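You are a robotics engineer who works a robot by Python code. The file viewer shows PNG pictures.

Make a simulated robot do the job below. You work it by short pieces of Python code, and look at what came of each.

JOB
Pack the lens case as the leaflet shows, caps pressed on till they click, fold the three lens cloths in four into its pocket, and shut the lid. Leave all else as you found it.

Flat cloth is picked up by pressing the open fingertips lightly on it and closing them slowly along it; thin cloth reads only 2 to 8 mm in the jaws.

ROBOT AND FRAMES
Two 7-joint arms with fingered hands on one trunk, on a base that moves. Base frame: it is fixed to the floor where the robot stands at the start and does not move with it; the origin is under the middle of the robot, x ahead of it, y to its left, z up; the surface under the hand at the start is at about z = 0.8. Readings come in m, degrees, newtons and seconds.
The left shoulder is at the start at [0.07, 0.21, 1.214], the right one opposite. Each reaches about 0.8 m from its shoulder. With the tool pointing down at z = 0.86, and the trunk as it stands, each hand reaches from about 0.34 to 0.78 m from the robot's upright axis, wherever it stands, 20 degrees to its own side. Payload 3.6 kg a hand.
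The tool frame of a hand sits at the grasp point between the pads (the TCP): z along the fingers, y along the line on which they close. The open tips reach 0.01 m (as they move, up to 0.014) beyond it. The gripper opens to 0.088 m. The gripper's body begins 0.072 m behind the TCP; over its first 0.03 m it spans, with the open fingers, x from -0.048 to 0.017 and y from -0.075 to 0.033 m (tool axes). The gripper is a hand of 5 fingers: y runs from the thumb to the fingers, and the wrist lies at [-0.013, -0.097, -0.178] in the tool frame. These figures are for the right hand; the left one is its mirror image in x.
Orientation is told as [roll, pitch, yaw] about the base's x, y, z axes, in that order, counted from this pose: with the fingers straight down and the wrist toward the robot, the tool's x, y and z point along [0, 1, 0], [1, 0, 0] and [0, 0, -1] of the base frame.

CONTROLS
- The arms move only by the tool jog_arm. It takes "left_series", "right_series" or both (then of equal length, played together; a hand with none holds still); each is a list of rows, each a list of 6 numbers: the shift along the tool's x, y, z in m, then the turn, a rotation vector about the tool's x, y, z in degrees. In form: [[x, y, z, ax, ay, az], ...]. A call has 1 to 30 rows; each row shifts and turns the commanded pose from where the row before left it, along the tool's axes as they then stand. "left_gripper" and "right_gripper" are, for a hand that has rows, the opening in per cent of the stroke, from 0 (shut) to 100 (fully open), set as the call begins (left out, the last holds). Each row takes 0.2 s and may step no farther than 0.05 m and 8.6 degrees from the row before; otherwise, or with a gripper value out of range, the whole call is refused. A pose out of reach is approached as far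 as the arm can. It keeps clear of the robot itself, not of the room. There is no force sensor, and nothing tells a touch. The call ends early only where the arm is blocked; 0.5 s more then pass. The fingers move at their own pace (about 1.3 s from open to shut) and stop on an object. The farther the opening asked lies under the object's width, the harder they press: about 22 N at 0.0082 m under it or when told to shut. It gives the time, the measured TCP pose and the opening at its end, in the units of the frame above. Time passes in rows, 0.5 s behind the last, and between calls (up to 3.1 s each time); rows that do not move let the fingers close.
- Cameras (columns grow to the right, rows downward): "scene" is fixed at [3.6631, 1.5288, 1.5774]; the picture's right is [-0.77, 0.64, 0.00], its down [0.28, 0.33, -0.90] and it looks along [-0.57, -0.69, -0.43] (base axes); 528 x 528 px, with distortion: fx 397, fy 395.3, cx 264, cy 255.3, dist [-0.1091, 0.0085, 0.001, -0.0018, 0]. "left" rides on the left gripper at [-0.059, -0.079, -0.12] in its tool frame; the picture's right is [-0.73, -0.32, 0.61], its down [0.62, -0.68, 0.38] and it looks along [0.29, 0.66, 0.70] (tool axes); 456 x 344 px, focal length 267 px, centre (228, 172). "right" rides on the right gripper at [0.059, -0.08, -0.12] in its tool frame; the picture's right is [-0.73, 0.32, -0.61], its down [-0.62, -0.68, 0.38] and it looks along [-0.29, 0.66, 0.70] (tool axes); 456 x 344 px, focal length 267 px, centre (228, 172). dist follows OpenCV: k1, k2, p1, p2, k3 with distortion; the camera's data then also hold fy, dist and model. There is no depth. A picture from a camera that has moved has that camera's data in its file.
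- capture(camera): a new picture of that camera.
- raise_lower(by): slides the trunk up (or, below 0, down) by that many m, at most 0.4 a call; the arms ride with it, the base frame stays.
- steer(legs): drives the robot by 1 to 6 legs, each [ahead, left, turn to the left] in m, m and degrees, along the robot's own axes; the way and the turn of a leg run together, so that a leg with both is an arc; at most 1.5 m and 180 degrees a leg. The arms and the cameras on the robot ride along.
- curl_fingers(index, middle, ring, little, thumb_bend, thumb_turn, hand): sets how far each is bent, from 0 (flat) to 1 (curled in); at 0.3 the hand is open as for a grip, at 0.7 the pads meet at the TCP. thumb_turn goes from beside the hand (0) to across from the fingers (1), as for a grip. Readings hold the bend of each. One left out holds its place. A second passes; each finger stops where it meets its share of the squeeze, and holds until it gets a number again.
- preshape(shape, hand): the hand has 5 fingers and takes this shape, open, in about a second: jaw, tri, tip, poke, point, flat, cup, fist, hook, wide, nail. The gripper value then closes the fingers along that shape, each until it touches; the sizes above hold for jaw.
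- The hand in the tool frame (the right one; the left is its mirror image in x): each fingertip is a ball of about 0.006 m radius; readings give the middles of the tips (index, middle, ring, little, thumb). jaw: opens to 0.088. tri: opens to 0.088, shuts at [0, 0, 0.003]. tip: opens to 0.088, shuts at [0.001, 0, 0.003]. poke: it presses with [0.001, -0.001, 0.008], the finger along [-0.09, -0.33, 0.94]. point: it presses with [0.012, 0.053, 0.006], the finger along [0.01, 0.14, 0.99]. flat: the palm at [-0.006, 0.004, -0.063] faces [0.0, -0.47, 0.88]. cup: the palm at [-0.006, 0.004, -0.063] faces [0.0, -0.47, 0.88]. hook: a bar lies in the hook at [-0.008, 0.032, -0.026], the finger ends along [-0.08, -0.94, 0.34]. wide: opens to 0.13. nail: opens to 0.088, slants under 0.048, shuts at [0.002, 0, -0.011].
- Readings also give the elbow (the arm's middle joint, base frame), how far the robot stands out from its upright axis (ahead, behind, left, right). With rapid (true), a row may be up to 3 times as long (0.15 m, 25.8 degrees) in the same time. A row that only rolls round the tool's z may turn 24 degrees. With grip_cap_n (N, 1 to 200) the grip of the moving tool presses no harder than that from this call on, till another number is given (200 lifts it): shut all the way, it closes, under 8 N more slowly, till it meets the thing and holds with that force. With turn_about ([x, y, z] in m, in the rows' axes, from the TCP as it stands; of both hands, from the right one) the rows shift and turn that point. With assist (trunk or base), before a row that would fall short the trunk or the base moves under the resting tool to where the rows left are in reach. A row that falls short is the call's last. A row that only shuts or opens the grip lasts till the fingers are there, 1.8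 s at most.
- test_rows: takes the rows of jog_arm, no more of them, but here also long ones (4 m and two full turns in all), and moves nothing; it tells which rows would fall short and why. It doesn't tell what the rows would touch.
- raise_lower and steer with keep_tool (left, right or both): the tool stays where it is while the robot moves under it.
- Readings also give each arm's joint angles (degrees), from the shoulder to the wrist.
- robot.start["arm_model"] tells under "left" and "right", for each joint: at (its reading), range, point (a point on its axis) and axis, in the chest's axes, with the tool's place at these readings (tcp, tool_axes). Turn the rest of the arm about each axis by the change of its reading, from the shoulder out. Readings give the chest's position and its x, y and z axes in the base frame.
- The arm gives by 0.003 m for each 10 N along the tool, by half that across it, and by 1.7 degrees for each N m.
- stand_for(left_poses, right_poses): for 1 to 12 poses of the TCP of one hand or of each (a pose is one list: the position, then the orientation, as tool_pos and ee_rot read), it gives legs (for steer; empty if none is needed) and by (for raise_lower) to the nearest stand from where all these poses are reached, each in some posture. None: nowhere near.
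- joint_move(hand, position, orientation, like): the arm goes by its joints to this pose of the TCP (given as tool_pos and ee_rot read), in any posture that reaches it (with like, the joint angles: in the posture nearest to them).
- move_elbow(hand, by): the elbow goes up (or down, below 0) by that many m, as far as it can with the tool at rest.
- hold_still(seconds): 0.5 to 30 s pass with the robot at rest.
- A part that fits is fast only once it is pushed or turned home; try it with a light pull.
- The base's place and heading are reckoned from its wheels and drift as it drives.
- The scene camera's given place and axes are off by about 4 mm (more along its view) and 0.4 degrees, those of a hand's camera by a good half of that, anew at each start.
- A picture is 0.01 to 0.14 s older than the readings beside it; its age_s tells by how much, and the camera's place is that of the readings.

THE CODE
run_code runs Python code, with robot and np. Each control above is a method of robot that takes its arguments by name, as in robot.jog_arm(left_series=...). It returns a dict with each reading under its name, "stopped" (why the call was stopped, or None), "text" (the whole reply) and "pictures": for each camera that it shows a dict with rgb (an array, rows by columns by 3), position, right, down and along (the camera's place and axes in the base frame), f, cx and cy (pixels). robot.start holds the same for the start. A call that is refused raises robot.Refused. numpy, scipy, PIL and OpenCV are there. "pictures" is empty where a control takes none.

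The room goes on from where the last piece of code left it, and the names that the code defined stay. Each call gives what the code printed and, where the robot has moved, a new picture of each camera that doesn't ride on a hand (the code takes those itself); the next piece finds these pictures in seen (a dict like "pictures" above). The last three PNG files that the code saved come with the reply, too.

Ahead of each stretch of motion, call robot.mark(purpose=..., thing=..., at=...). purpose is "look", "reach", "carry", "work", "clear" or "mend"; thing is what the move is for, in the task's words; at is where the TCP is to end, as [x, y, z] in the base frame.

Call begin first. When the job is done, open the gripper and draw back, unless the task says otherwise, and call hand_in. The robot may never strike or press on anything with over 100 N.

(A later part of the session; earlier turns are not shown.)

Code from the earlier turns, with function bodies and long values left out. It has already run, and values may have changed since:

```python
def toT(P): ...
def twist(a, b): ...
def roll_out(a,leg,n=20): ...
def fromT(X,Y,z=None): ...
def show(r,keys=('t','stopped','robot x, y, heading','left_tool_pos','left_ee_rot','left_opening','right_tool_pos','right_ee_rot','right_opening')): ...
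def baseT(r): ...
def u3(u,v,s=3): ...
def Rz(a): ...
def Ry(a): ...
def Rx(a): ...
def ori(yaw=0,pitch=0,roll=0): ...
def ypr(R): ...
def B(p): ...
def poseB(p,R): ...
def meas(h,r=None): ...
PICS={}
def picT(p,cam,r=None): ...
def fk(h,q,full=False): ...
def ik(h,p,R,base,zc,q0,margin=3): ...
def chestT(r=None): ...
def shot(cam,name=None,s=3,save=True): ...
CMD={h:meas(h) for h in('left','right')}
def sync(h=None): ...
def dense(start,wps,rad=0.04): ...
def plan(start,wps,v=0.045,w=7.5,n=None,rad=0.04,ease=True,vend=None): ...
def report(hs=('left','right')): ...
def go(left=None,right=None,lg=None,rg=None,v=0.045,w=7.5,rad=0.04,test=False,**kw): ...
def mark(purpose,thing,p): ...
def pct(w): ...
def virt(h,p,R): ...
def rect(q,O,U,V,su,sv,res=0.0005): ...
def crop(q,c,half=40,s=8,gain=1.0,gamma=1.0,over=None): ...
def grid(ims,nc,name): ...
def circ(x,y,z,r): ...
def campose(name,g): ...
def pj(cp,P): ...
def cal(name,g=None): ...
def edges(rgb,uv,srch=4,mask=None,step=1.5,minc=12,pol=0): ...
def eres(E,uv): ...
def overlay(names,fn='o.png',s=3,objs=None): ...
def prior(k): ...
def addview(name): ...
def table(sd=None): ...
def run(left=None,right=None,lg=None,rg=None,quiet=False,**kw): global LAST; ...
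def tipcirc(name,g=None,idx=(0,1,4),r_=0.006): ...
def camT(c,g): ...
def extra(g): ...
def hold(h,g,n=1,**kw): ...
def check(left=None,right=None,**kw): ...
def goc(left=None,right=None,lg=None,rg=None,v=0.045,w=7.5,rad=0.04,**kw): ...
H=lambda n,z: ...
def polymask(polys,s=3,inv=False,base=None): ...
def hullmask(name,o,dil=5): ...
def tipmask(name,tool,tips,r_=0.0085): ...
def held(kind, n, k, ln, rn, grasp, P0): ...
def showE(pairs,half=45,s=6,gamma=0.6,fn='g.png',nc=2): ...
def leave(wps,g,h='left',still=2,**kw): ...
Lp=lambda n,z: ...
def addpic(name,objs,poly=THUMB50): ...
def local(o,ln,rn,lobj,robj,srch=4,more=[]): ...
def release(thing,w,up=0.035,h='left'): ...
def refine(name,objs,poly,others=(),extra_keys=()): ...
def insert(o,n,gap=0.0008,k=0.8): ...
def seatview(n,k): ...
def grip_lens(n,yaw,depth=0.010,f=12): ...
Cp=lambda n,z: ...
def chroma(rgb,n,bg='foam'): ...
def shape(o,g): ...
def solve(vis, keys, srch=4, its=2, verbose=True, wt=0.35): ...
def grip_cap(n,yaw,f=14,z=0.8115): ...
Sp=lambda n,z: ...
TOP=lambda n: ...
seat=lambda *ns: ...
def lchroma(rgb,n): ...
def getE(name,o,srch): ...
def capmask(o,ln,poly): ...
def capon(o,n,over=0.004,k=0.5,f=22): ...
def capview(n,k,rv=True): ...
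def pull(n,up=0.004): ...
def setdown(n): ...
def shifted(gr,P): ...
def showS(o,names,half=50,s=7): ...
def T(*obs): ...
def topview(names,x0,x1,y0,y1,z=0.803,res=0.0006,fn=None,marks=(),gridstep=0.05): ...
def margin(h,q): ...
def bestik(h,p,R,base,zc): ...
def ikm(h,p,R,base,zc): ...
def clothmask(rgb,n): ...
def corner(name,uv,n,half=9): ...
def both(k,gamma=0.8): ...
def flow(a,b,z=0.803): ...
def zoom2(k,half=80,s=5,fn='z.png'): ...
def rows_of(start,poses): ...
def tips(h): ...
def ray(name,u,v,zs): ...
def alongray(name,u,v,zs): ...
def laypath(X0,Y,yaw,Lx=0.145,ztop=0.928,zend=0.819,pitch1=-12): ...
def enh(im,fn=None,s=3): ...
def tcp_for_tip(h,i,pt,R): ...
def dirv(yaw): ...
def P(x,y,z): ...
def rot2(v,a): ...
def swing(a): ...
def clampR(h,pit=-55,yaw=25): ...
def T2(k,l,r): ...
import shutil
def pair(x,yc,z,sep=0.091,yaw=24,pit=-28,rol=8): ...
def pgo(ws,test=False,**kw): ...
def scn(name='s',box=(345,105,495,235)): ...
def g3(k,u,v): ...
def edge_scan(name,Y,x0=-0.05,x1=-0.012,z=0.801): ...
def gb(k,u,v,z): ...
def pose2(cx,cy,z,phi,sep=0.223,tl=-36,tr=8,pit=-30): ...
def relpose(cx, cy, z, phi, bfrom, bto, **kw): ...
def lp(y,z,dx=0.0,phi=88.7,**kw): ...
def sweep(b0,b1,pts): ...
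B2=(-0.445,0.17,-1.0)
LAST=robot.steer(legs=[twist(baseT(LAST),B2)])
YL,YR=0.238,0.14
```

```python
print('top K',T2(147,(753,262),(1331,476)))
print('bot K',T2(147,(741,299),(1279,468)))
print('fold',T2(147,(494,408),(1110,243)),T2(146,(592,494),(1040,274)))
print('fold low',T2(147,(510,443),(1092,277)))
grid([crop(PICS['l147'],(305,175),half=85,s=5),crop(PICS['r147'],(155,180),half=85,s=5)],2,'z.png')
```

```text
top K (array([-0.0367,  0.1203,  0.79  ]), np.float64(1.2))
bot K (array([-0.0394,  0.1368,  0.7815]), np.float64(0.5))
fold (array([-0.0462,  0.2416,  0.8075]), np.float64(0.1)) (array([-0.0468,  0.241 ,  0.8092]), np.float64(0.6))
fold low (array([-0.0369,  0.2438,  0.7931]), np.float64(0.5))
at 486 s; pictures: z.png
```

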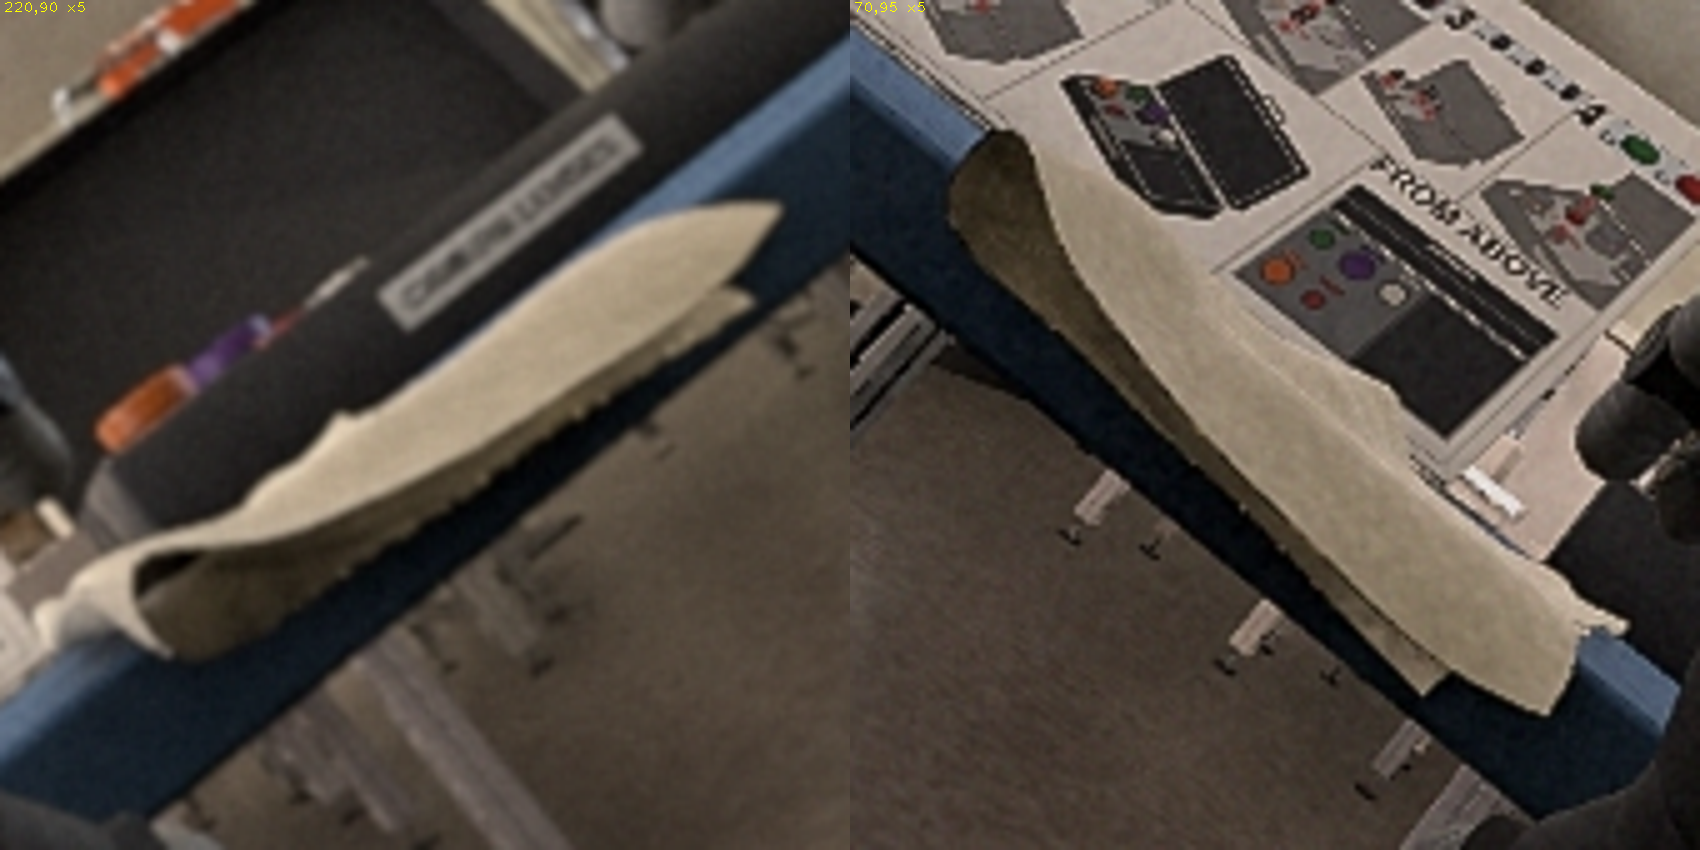

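```python
YL,YR=0.234,0.149
mark('reach','cream cloth',P(-0.027,YR,0.81))
go(left=[(P(-0.055,YL+0.010,0.803),clampR('left')),(P(-0.0262,YL,0.803),clampR('left'))],right=[(P(-0.06,YR-0.012,0.796),clampR('right')),(P(-0.0268,YR,0.796),clampR('right'))],v=0.014,rad=0.01)
both(148); shutil.copy('g.png','g0.png')
run(left=[(P(-0.0262,YL,z),clampR('left')) for z in (0.805,0.807,0.809,0.8105,0.811,0.811)],right=[(P(-0.0272,YR,z),clampR('right')) for z in (0.800,0.804,0.8075,0.810,0.811,0.811)],lg=0,rg=0,grip_cap_n=14)
tips('left');tips('right')
both(149)
```

```text
t 487.4 stopped None
left [-0.0262  0.235   0.8033] [-24.7 -54.9  -0.3] err [0.  1.  0.3] [-0.11  0.16  0.05] open 0.0464 q [29.5, 42.2, -98.7, 101.8, -83.0, -62.7, 126.2]
right [-0.0264  0.1501  0.7958] [ 25.2 -54.9  -0.1] err [ 0.4  1.1 -0.2] [-0.09  0.07  0.12] open 0.0488 q [-8.7, 24.6, -47.6, 98.3, -114.2, -30.1, 127.1]
t 489.2 stopped None
left [-0.026   0.2354  0.8113] [-24.7 -55.   -0.3] err [0.2 1.4 0.3] [-0.16  0.07  0.05] open 0.0 q [29.7, 43.1, -98.3, 103.7, -82.2, -62.3, 125.0]
right [-0.027   0.1499  0.8106] [ 25.2 -54.9  -0.1] err [ 0.2  0.9 -0.4] [-0.09  0.07  0.12] open 0.0 q [-10.4, 24.5, -45.5, 102.0, -111.7, -27.6, 123.2]
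left tips y [ 4.   3.7  6.   8.3 -9.3] z [  4.    4.5   0.6 -10.    4.5] thumb x -0.1 dist idx/mid/ring [14.6 16.  28.1]
right tips y [ 3.4  5.   5.   5.9 -8.8] z [ 4.2  3.9 -0.5 -9.4  4.1] thumb x 0.2 dist idx/mid/ring [13.2 16.7 27.5]
at 490 s; pictures: scene, g0.png, g.png
```

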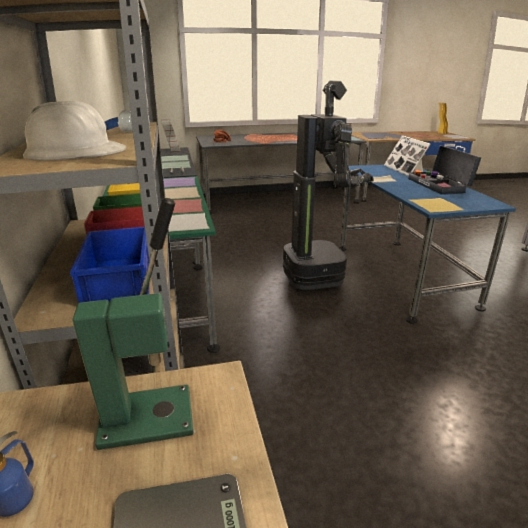

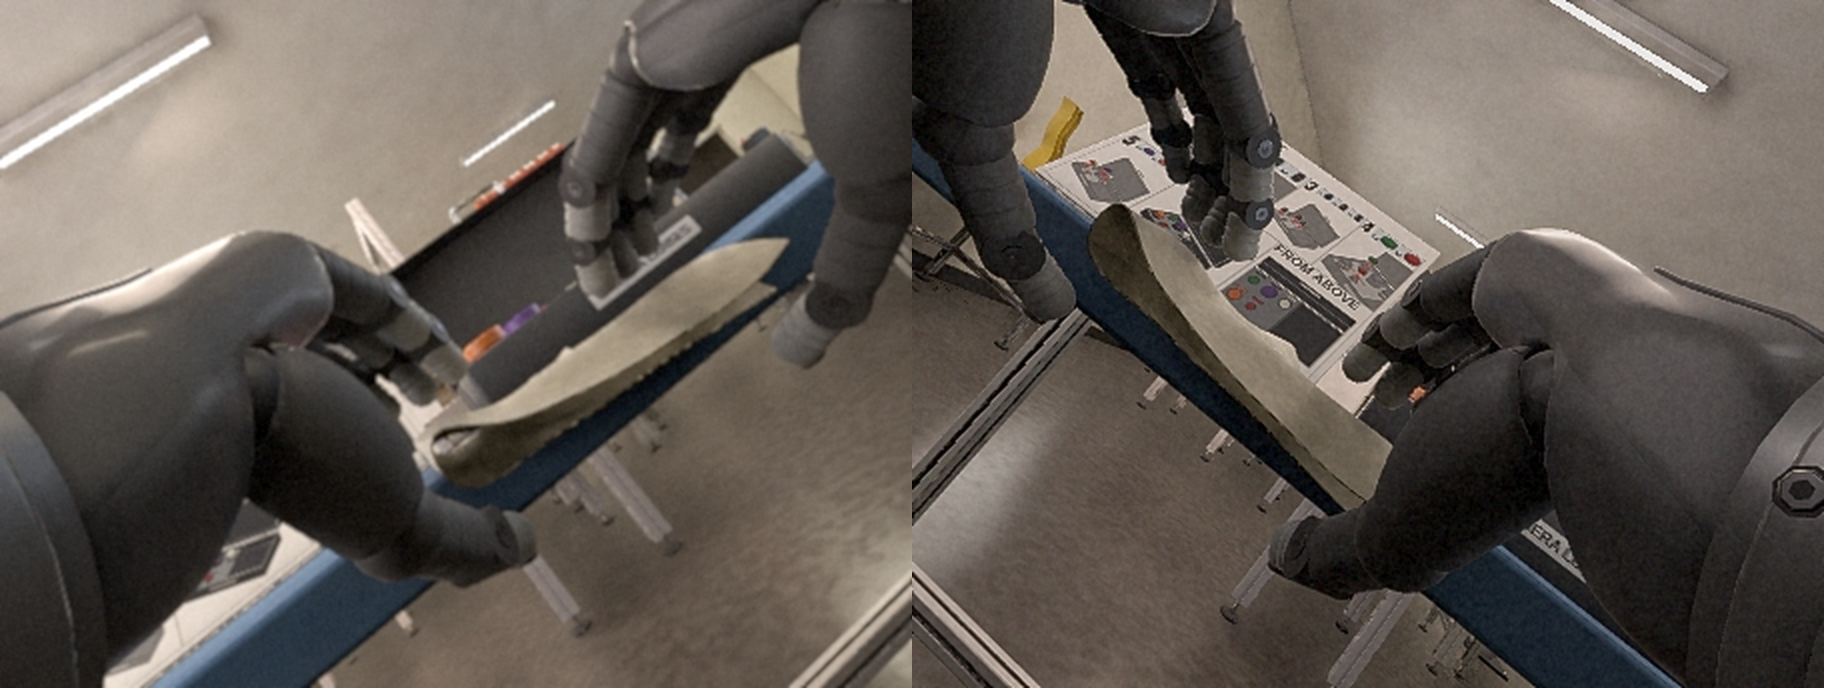

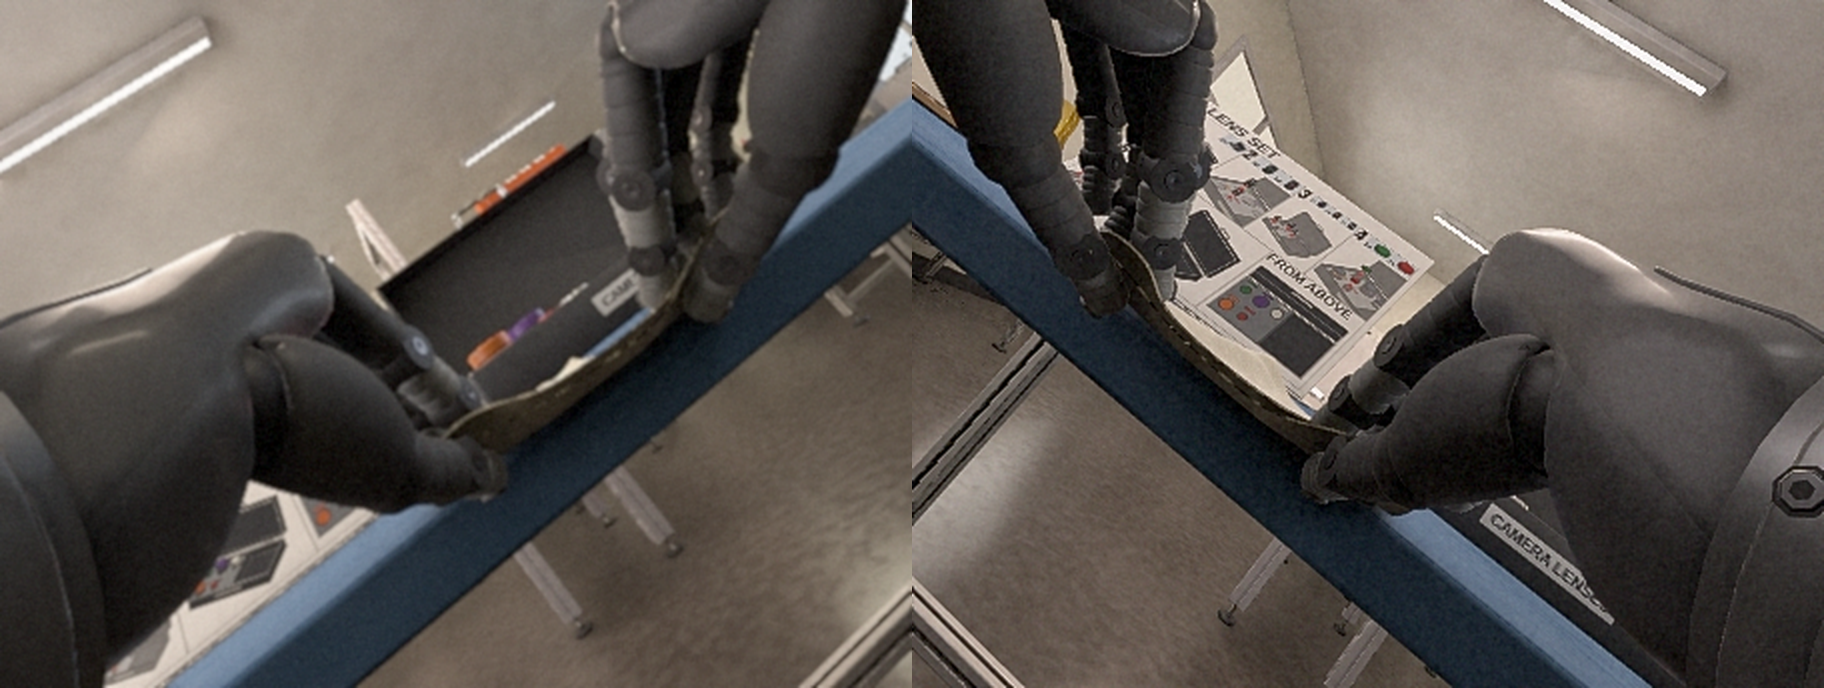

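```python
S2=0.0865
ws=[pair(-0.022,0.1915,0.84,0.085,25,-55,0),pair(0.05,0.19,0.95,0.086,25,-45,4),pair(0.11,0.185,1.06,S2,24,-32,8),pair(0.11,0.175,1.11,S2)]
dx,dy=-0.238,0.35
lay=[pair(0.35+dx,0.175,1.04,S2),pair(0.485+dx,0.175,0.90,S2,pit=-22),pair(0.365+dx,0.175,0.835,S2,pit=-18)]
ok=pgo(ws+lay,test=True,v=0.045);print(ok)
if ok:
    mark('carry','cream cloth',ws[-1][1][0])
    pgo(ws,v=0.025)
    tips('left');tips('right')
    both(150);scn()
```

```text
True
t 493.6 stopped None
left [0.1106 0.2197 1.1102] [-23.9 -28.3  -8.2] err [0.6 1.4 0.2] [-0.28 -0.2   0.01] open 0.0 q [95.4, 48.4, -95.0, 121.9, 34.5, -45.3, 76.0]
right [0.1098 0.1331 1.1097] [ 24.1 -28.2   7.7] err [-0.2  1.3 -0.3] [-0.16 -0.29 -0.04] open 0.0 q [58.8, 39.0, -52.4, 122.7, 34.3, -65.1, 49.7]
left tips y [ 2.1  3.7 -0.6  0.4 -9.3] z [ 4.1  4.6  0.3 -9.9  4.5] thumb x -0.1 dist idx/mid/ring [13.2 16.4 24.9]
right tips y [ 4.3  4.4 -1.7  0.5 -5.6] z [  3.7   5.    0.5 -10.    4.1] thumb x -0.2 dist idx/mid/ring [11.4 13.6 23.3]
at 495 s; pictures: scene, g.png, s.png
```

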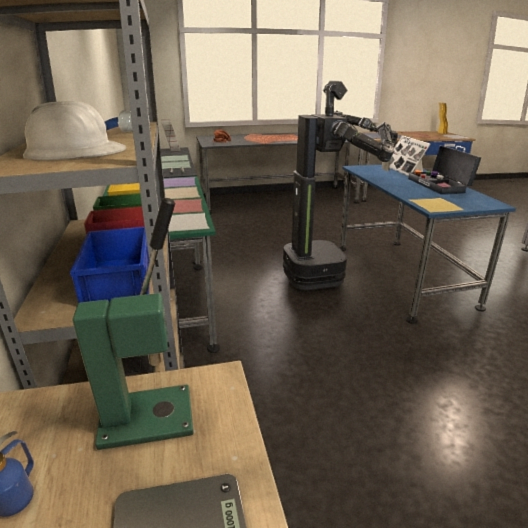

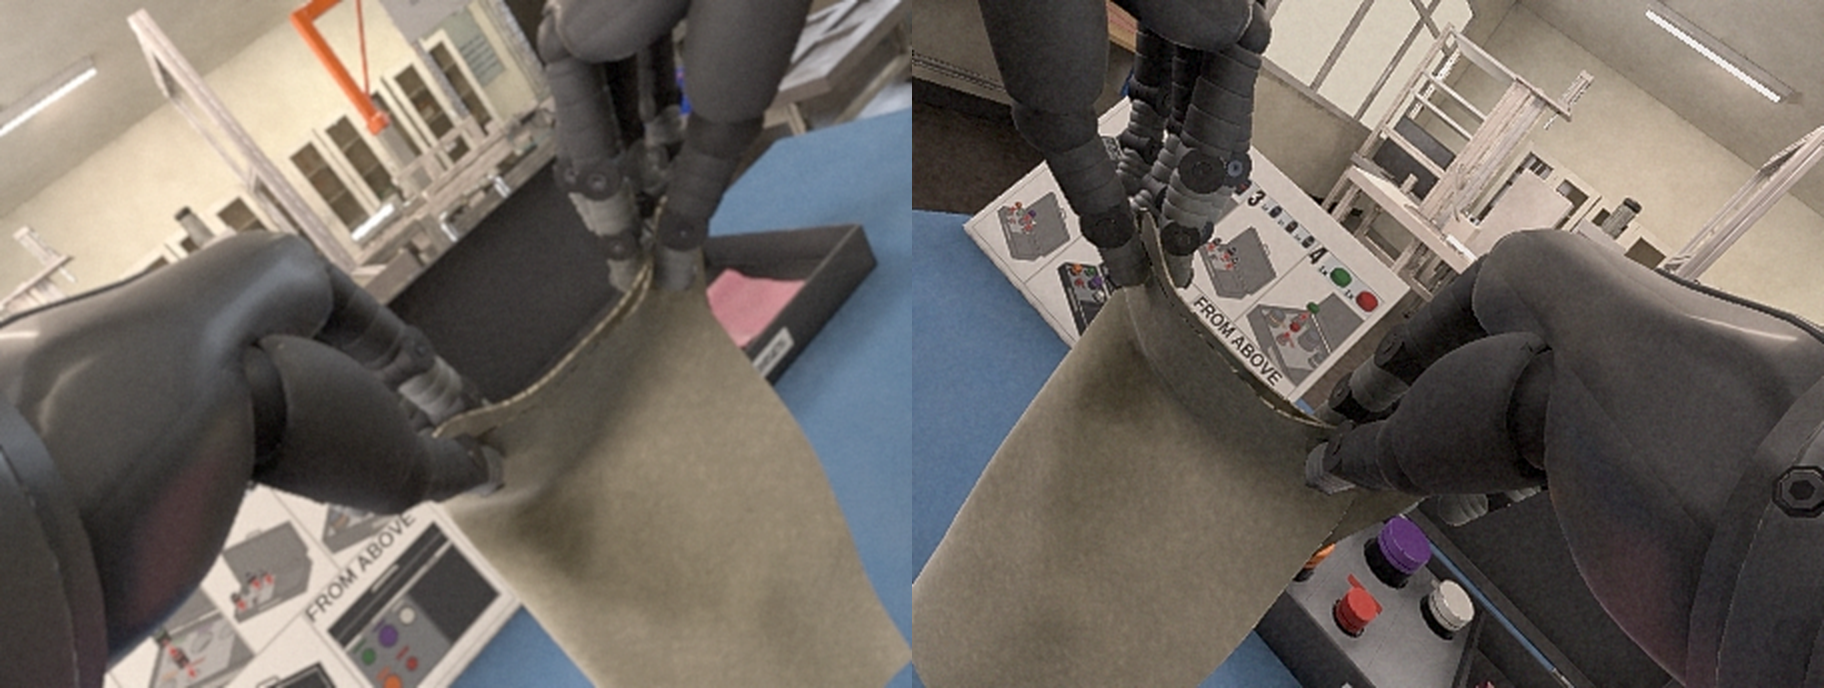

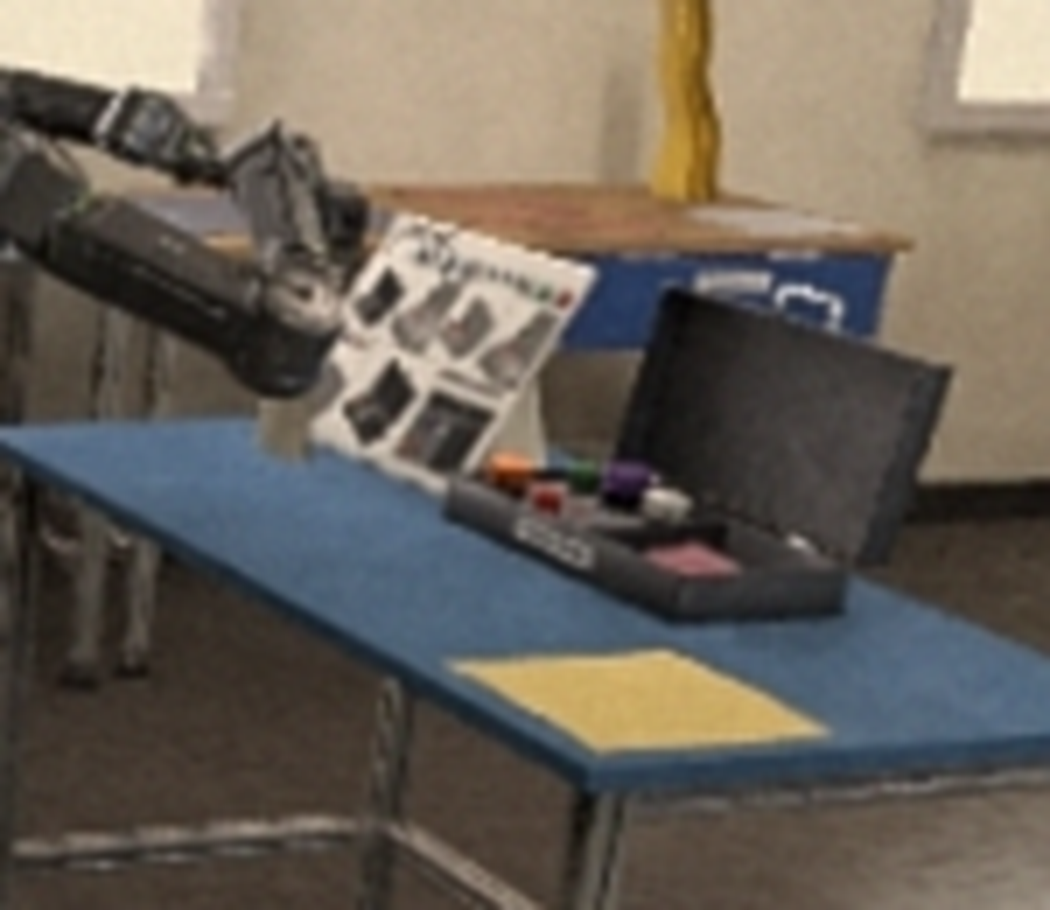

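```python
a=gb(127,863,250,0.852);b=gb(150,863,226,0.852);print(a,b)
off=(b-a)[:2]
tgt=(-0.2+off[0],-0.183+off[1]-0.003,0.0);print(tgt)
mark('carry','cream cloth',P(0.347,-0.21,1.11))
LAST=robot.steer(legs=[twist(baseT(LAST),tgt)]);sync();print(LAST['stopped'],baseT(LAST));report()
tips('left');tips('right')
both(151,gamma=0.7);scn()
```

```text
[ 0.31   -0.2708  0.852 ] [ 0.321  -0.2429  0.852 ]
(np.float64(-0.189), np.float64(-0.15810000000000002), 0.0)
None (np.float64(-0.18973956777220566), np.float64(-0.16826807903347715), 0.799999999999983)
t 498.0 stopped None
left [ 0.3556 -0.1153  1.1102] [-24.  -28.3  -8.2] err [0. 0. 0.] [0. 0. 0.] open 0.0 q [95.3, 48.4, -94.9, 122.0, 34.3, -45.4, 76.1]
right [ 0.3553 -0.2017  1.1099] [ 24.1 -28.2   7.7] err [0. 0. 0.] [0. 0. 0.] open 0.0 q [58.7, 39.0, -52.4, 122.7, 34.2, -65.1, 49.7]
left tips y [ 2.1  3.7 -0.6  0.4 -9.3] z [ 4.1  4.6  0.3 -9.9  4.5] thumb x -0.1 dist idx/mid/ring [13.2 16.4 24.9]
right tips y [ 4.3  4.4 -1.7  0.5 -5.6] z [  3.7   5.    0.5 -10.    4.1] thumb x -0.2 dist idx/mid/ring [11.4 13.6 23.3]
at 499 s; pictures: scene, g.png, s.png
```

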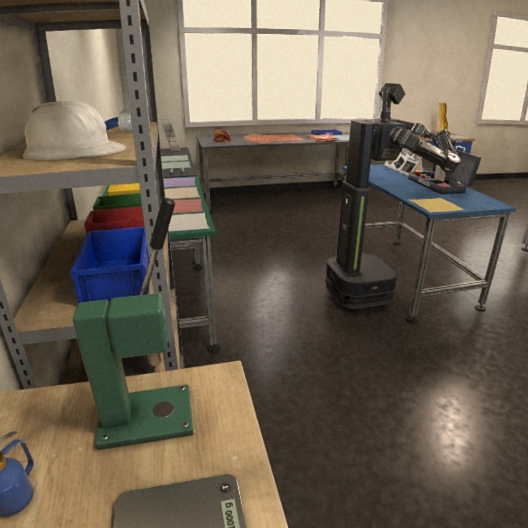

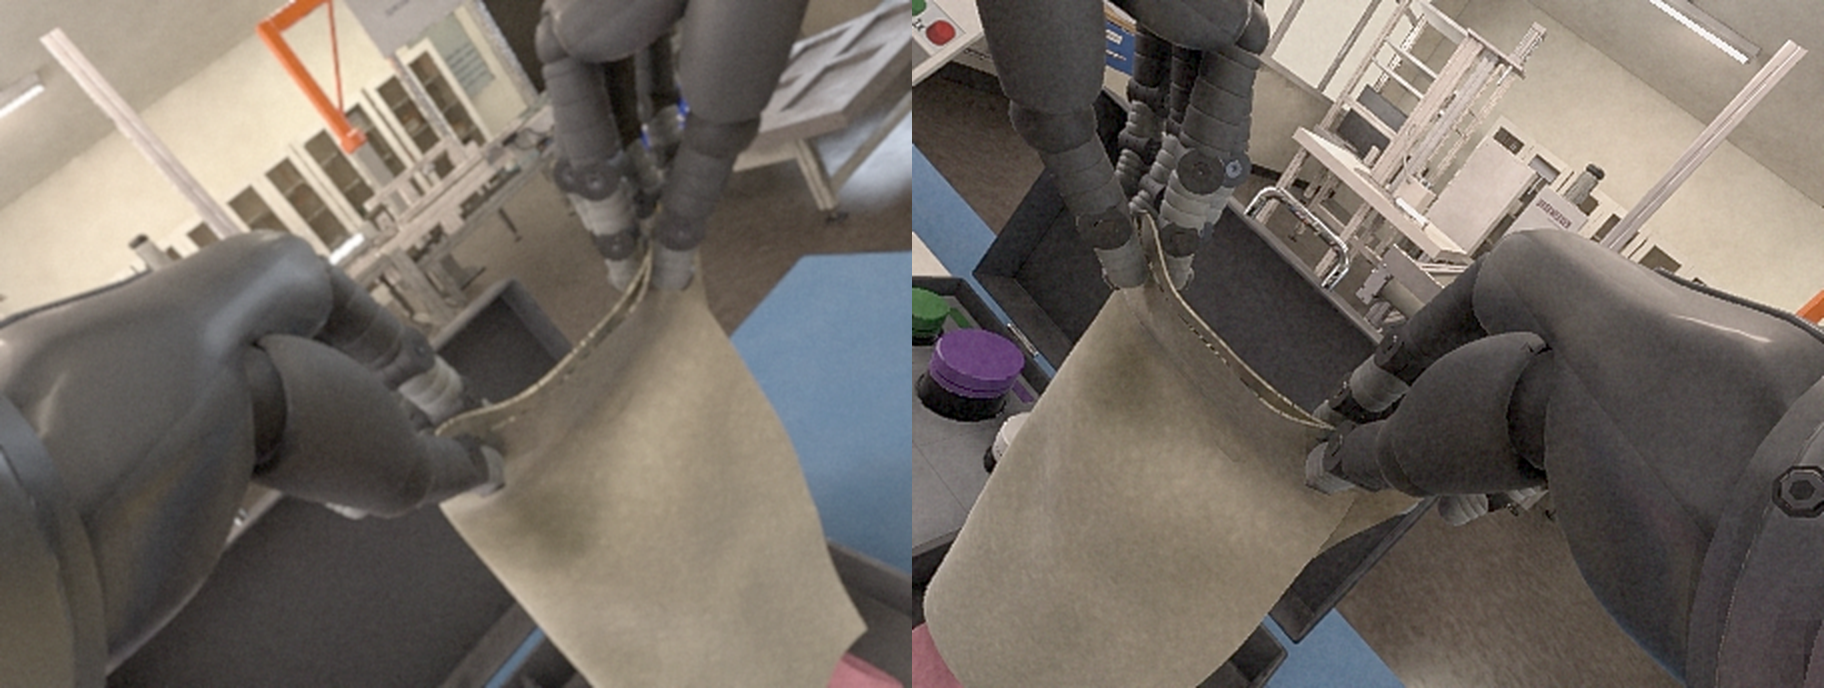

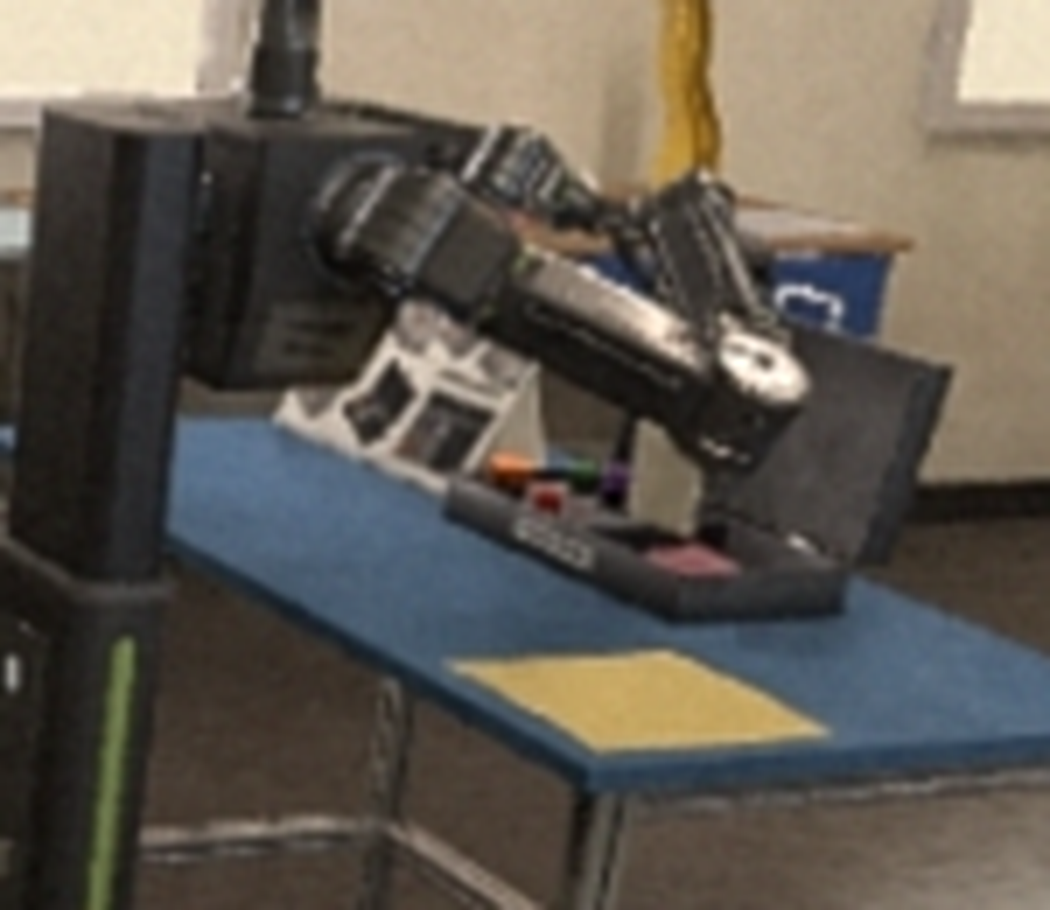

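```python
c0=gb(128,1289,655,0.8517);c1=gb(151,1287,655,0.8517);print(c0,c1,c1-c0)
print('lid corner',gb(128,980,277,0.8575),gb(151,974,274,0.8575))
for z in (0.88,0.89): print(gb(151,866,628,z),gb(128,846,645,z),gb(128,847,612,z), gb(151,925,600,z))
print(LAST['left_elbow'],LAST['right_elbow'])
```

```text
[ 0.5236 -0.2763  0.8517] [ 0.532  -0.2501  0.8517] [0.0084 0.0262 0.    ]
lid corner [0.5401 0.15   0.8575] [0.5387 0.1772 0.8575]
[ 0.3621 -0.2028  0.88  ] [ 0.356  -0.2099  0.88  ] [ 0.3634 -0.225   0.88  ] [ 0.3633 -0.0963  0.88  ]
[ 0.3572 -0.1995  0.89  ] [ 0.3511 -0.2069  0.89  ] [ 0.3583 -0.2215  0.89  ] [ 0.3586 -0.1003  0.89  ]
[1.028, -0.287, 1.231] [1.377, 0.439, 1.097]
at 499 s; pictures: none, as the robot has not moved
```

```python
ws=[pair(0.352,-0.163,1.06,S2),pair(0.366,-0.163,1.036,S2),pair(0.488,-0.158,0.916,S2,pit=-24)]
ws2=[pair(0.448,-0.154,0.897,S2,pit=-22),pair(0.408,-0.151,0.868,S2,pit=-20)]
ok=pgo(ws+ws2+[pair(0.385,-0.149,0.84,S2,pit=-20)],test=True,v=0.03);print(ok)
if ok:
    mark('work','cream cloth',P(0.385,-0.192,0.84))
    pgo(ws+ws2,v=0.016,rad=0.01)
    tips('left');tips('right')
    both(152,gamma=0.7)
    topview(['l152'],0.28,0.56,-0.30,-0.02,z=0.813,res=0.0005,fn='t1.png')
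    topview(['r152'],0.28,0.56,-0.30,-0.02,z=0.813,res=0.0005,fn='t2.png')
```

```text
True
t 504.3 stopped None
left [ 0.4087 -0.1079  0.8682] [-23.8 -20.4  -8. ] err [ 0.7 -0.2  0.2] [-0.16 -0.37  0.2 ] open 0.0 q [67.4, 36.3, -97.4, 91.2, 12.3, -27.4, 79.1]
right [ 0.4083 -0.1939  0.8682] [ 23.8 -20.4   8. ] err [0.3 0.4 0.2] [ 0.16 -0.37 -0.2 ] open 0.0 q [41.8, 29.4, -61.0, 91.3, 21.2, -38.1, 42.8]
left tips y [ 2.1  3.7 -0.6  0.4 -9.3] z [ 4.1  4.6  0.3 -9.9  4.5] thumb x -0.1 dist idx/mid/ring [13.2 16.4 24.9]
right tips y [ 4.3  4.4 -1.7  0.5 -5.6] z [  3.7   5.    0.5 -10.    4.1] thumb x -0.2 dist idx/mid/ring [11.4 13.6 23.3]
at 504 s; pictures: scene, g.png, t1.png, t2.png
```

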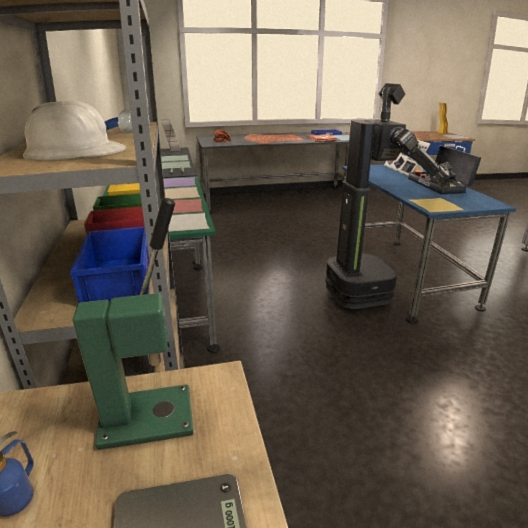

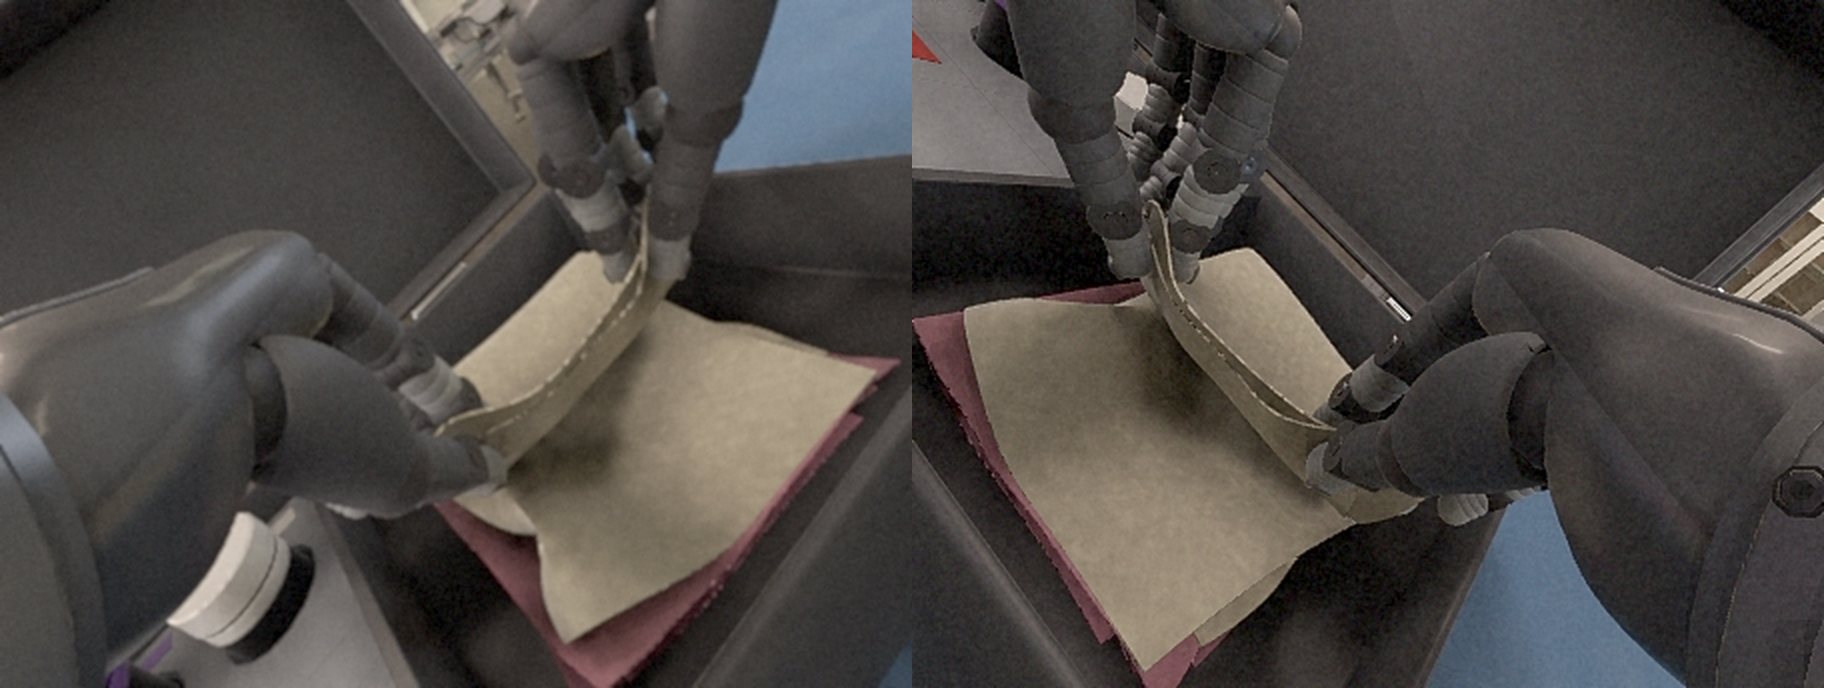

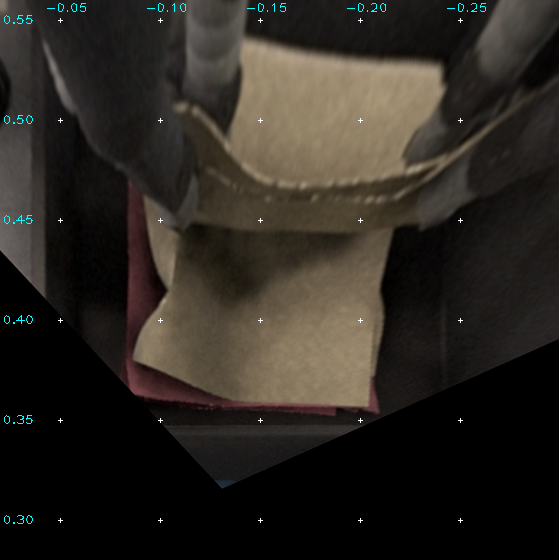

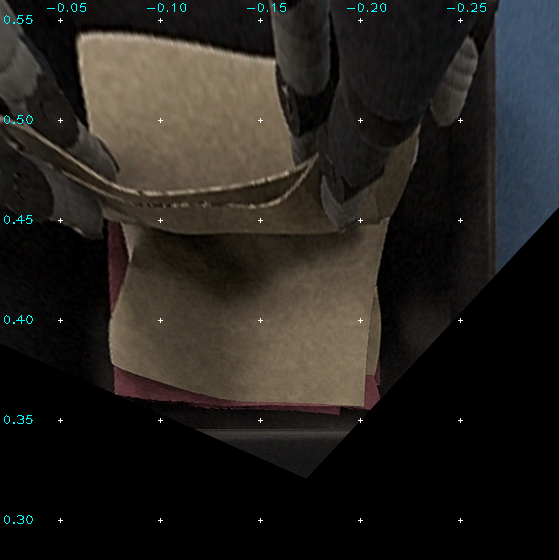

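```python
pgo([pair(0.385,-0.146,0.843,S2,pit=-20)],v=0.010)
mark('clear','cream cloth',P(0.37,-0.21,0.92))
pgo([pair(0.380,-0.146,0.844,S2,pit=-20)],v=0.002,lg=pct(0.02),rg=pct(0.02))
pgo([pair(0.376,-0.146,0.877,S2,pit=-18),pair(0.368,-0.146,0.925,sep=0.13,pit=-10)],v=0.02)
both(153,gamma=0.7)
topview(['l153','r153'],0.28,0.56,-0.30,-0.02,z=0.82,res=0.0005,fn='t1.png')
```

```text
t 505.8 stopped None
left [ 0.3862 -0.1028  0.843 ] [-23.8 -20.4  -8. ] err [ 1.2 -0.   0. ] [-0.16 -0.37  0.2 ] open 0.0 q [61.3, 38.1, -94.5, 93.4, 5.8, -28.2, 80.7]
right [ 0.3856 -0.1892  0.8429] [ 23.8 -20.4   8.1] err [ 0.6  0.1 -0.1] [ 0.25 -0.33 -0.17] open 0.0 q [36.6, 29.1, -60.1, 93.0, 15.4, -37.3, 44.9]
t 507.6 stopped None
left [ 0.3809 -0.1026  0.8437] [-23.8 -20.3  -8. ] err [ 0.9  0.1 -0.3] [-0.12 -0.27  0.2 ] open 0.0199 q [60.9, 38.7, -94.3, 94.7, 5.4, -29.0, 80.7]
right [ 0.3807 -0.1898  0.8439] [ 23.8 -20.4   8. ] err [ 0.7 -0.6 -0.1] [ 0.16 -0.37 -0.2 ] open 0.022 q [36.0, 29.6, -59.9, 94.3, 14.9, -38.0, 45.2]
t 509.2 stopped None
left [ 0.3677 -0.081   0.9245] [-24.  -10.1  -8. ] err [-0.3 -0.  -0.5] [-0.04 -0.09 -0.  ] open 0.0199 q [84.3, 43.2, -107.0, 104.9, 38.6, -34.7, 68.3]
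right [ 0.3682 -0.2115  0.9247] [ 24.  -10.3   8.1] err [ 0.2 -0.5 -0.3] [ 0.21 -0.23  0.02] open 0.0221 q [48.1, 35.4, -60.6, 104.8, 35.3, -56.8, 41.9]
at 509 s; pictures: scene, g.png, t1.png
```

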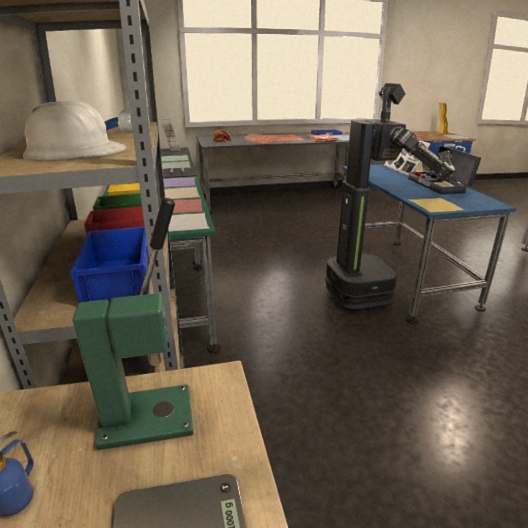

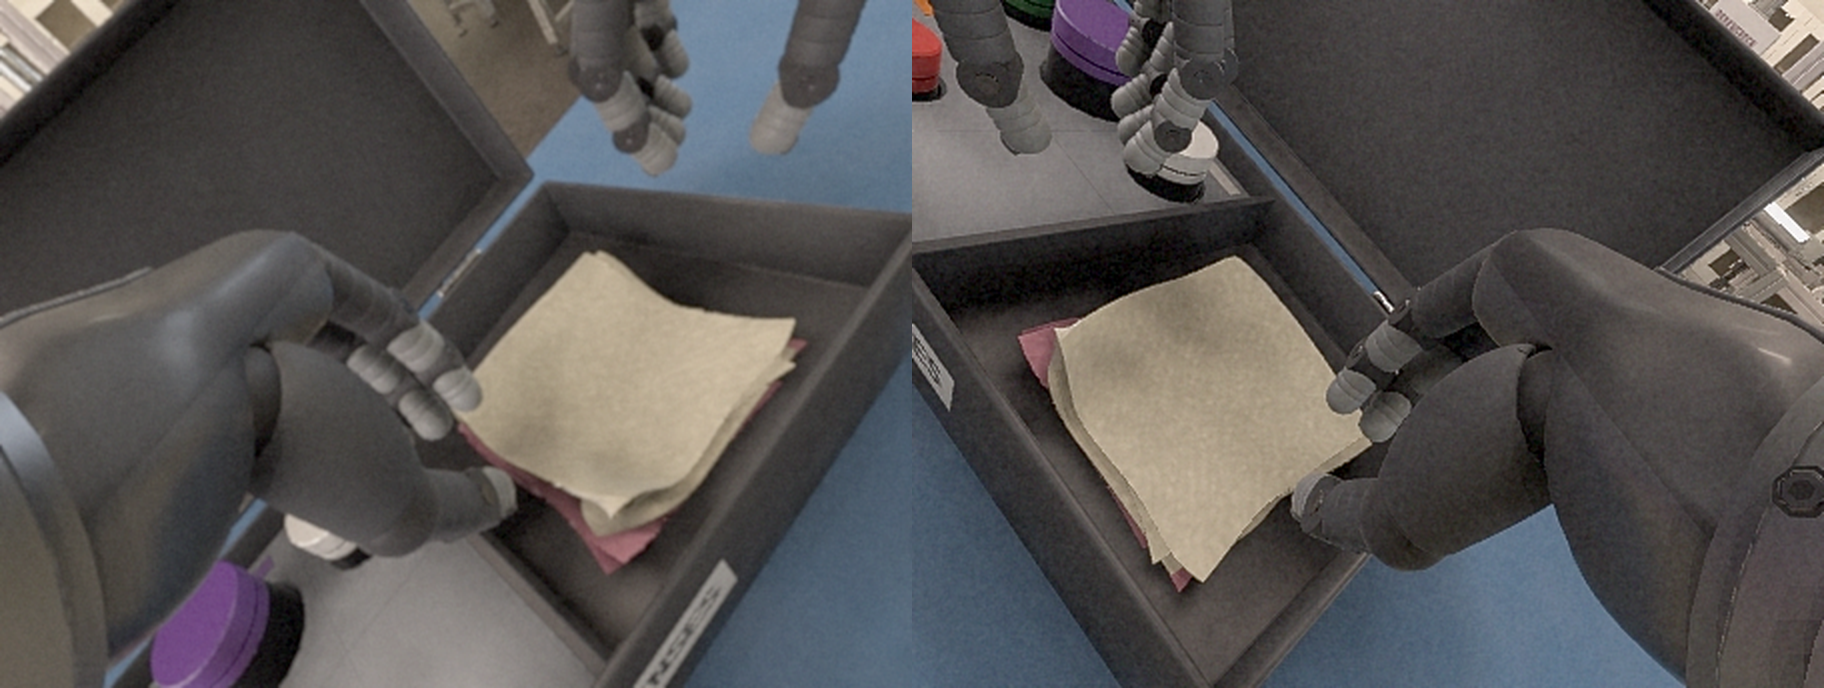

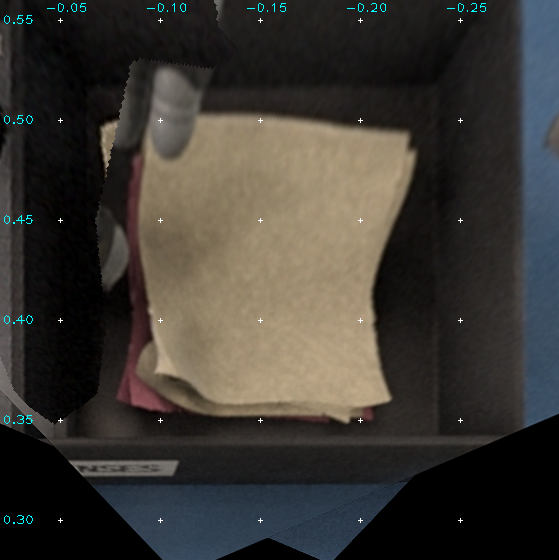

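```python
print(T2(153,(611,517),(1055,330)),T2(153,(795,319),(1200,582)),T2(153,(795,366),(1154,563)),T2(153,(807,343),(1181,592)))
print('far-left',T(g3(153,1238,257),g3(152,1251,249)))
print('pink earlier',T2(132,(807,333),(1187,587)))
B3=(-0.455,-0.44,0.5)
mark('reach','yellow cloth',P(0.05,-0.54,0.86))
print(sweep(baseT(LAST),B3,[CMD['left'][0],CMD['right'][0]]).reshape(-1,6))
```

```text
(array([ 0.3647, -0.0961,  0.8366]), np.float64(0.1)) (array([ 0.3588, -0.2138,  0.8225]), np.float64(0.0)) (array([ 0.3517, -0.1965,  0.8144]), np.float64(0.8)) (array([ 0.3555, -0.2118,  0.8094]), np.float64(0.9))
far-left (array([ 0.4503, -0.1062,  0.8649]), np.float64(4.8))
pink earlier (array([ 0.3473, -0.2344,  0.812 ]), np.float64(0.2))
[[-0.216 -0.196  0.342 -0.109  0.342 -0.239]
 [-0.264 -0.244  0.294 -0.158  0.294 -0.288]
 [-0.312 -0.293  0.246 -0.208  0.246 -0.338]
 [-0.359 -0.342  0.199 -0.257  0.198 -0.387]
 [-0.407 -0.391  0.151 -0.306  0.15  -0.436]
 [-0.455 -0.44   0.103 -0.356  0.103 -0.486]]
at 509 s; pictures: none, as the robot has not moved
```

```python
LAST=robot.steer(legs=[twist(baseT(LAST),B3)]);sync();print(LAST['stopped'],baseT(LAST))
both(154)
go(left=[(P(0.04,-0.338,0.875),ori(-12))],right=[(P(0.04,-0.535,0.875),ori(12))],lg=0,rg=0,v=0.03)
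both(155)
topview(['l155','r155','l154','r154'],-0.08,0.32,-0.68,-0.24,z=0.802,res=0.0005,fn='t1.png')
for nm,Y in (('l155',-0.33),('l155',-0.38),('r155',-0.49),('r155',-0.53)):
    try: print(nm,Y,edge_scan(nm,Y,x0=-0.05,x1=-0.008))
    except Exception as e: print(nm,Y,e)
```

```text
None (np.float64(-0.45647281013924756), np.float64(-0.4369378715602234), 0.5999999999999943)
t 513.9 stopped None
left [ 0.0394 -0.338   0.8748] [-12.   -0.1   0.1] err [-0.6 -0.  -0.2] [ 0.08 -0.12  0.  ] open 0.0 q [78.9, 41.5, -107.3, 113.4, 32.5, -59.6, 80.9]
right [ 0.0397 -0.5352  0.8755] [12.2 -0.2  0.2] err [-0.3 -0.2  0.5] [ 0.24 -0.15  0.2 ] open 0.0 q [42.3, 38.0, -63.2, 113.3, 24.9, -74.7, 54.0]
l155 -0.33 (-0.0154, -21.3)
l155 -0.38 (-0.015, -19.5)
r155 -0.49 (-0.0146, -22.4)
r155 -0.53 (-0.0142, -24.4)
at 514 s; pictures: scene, g.png, t1.png
```

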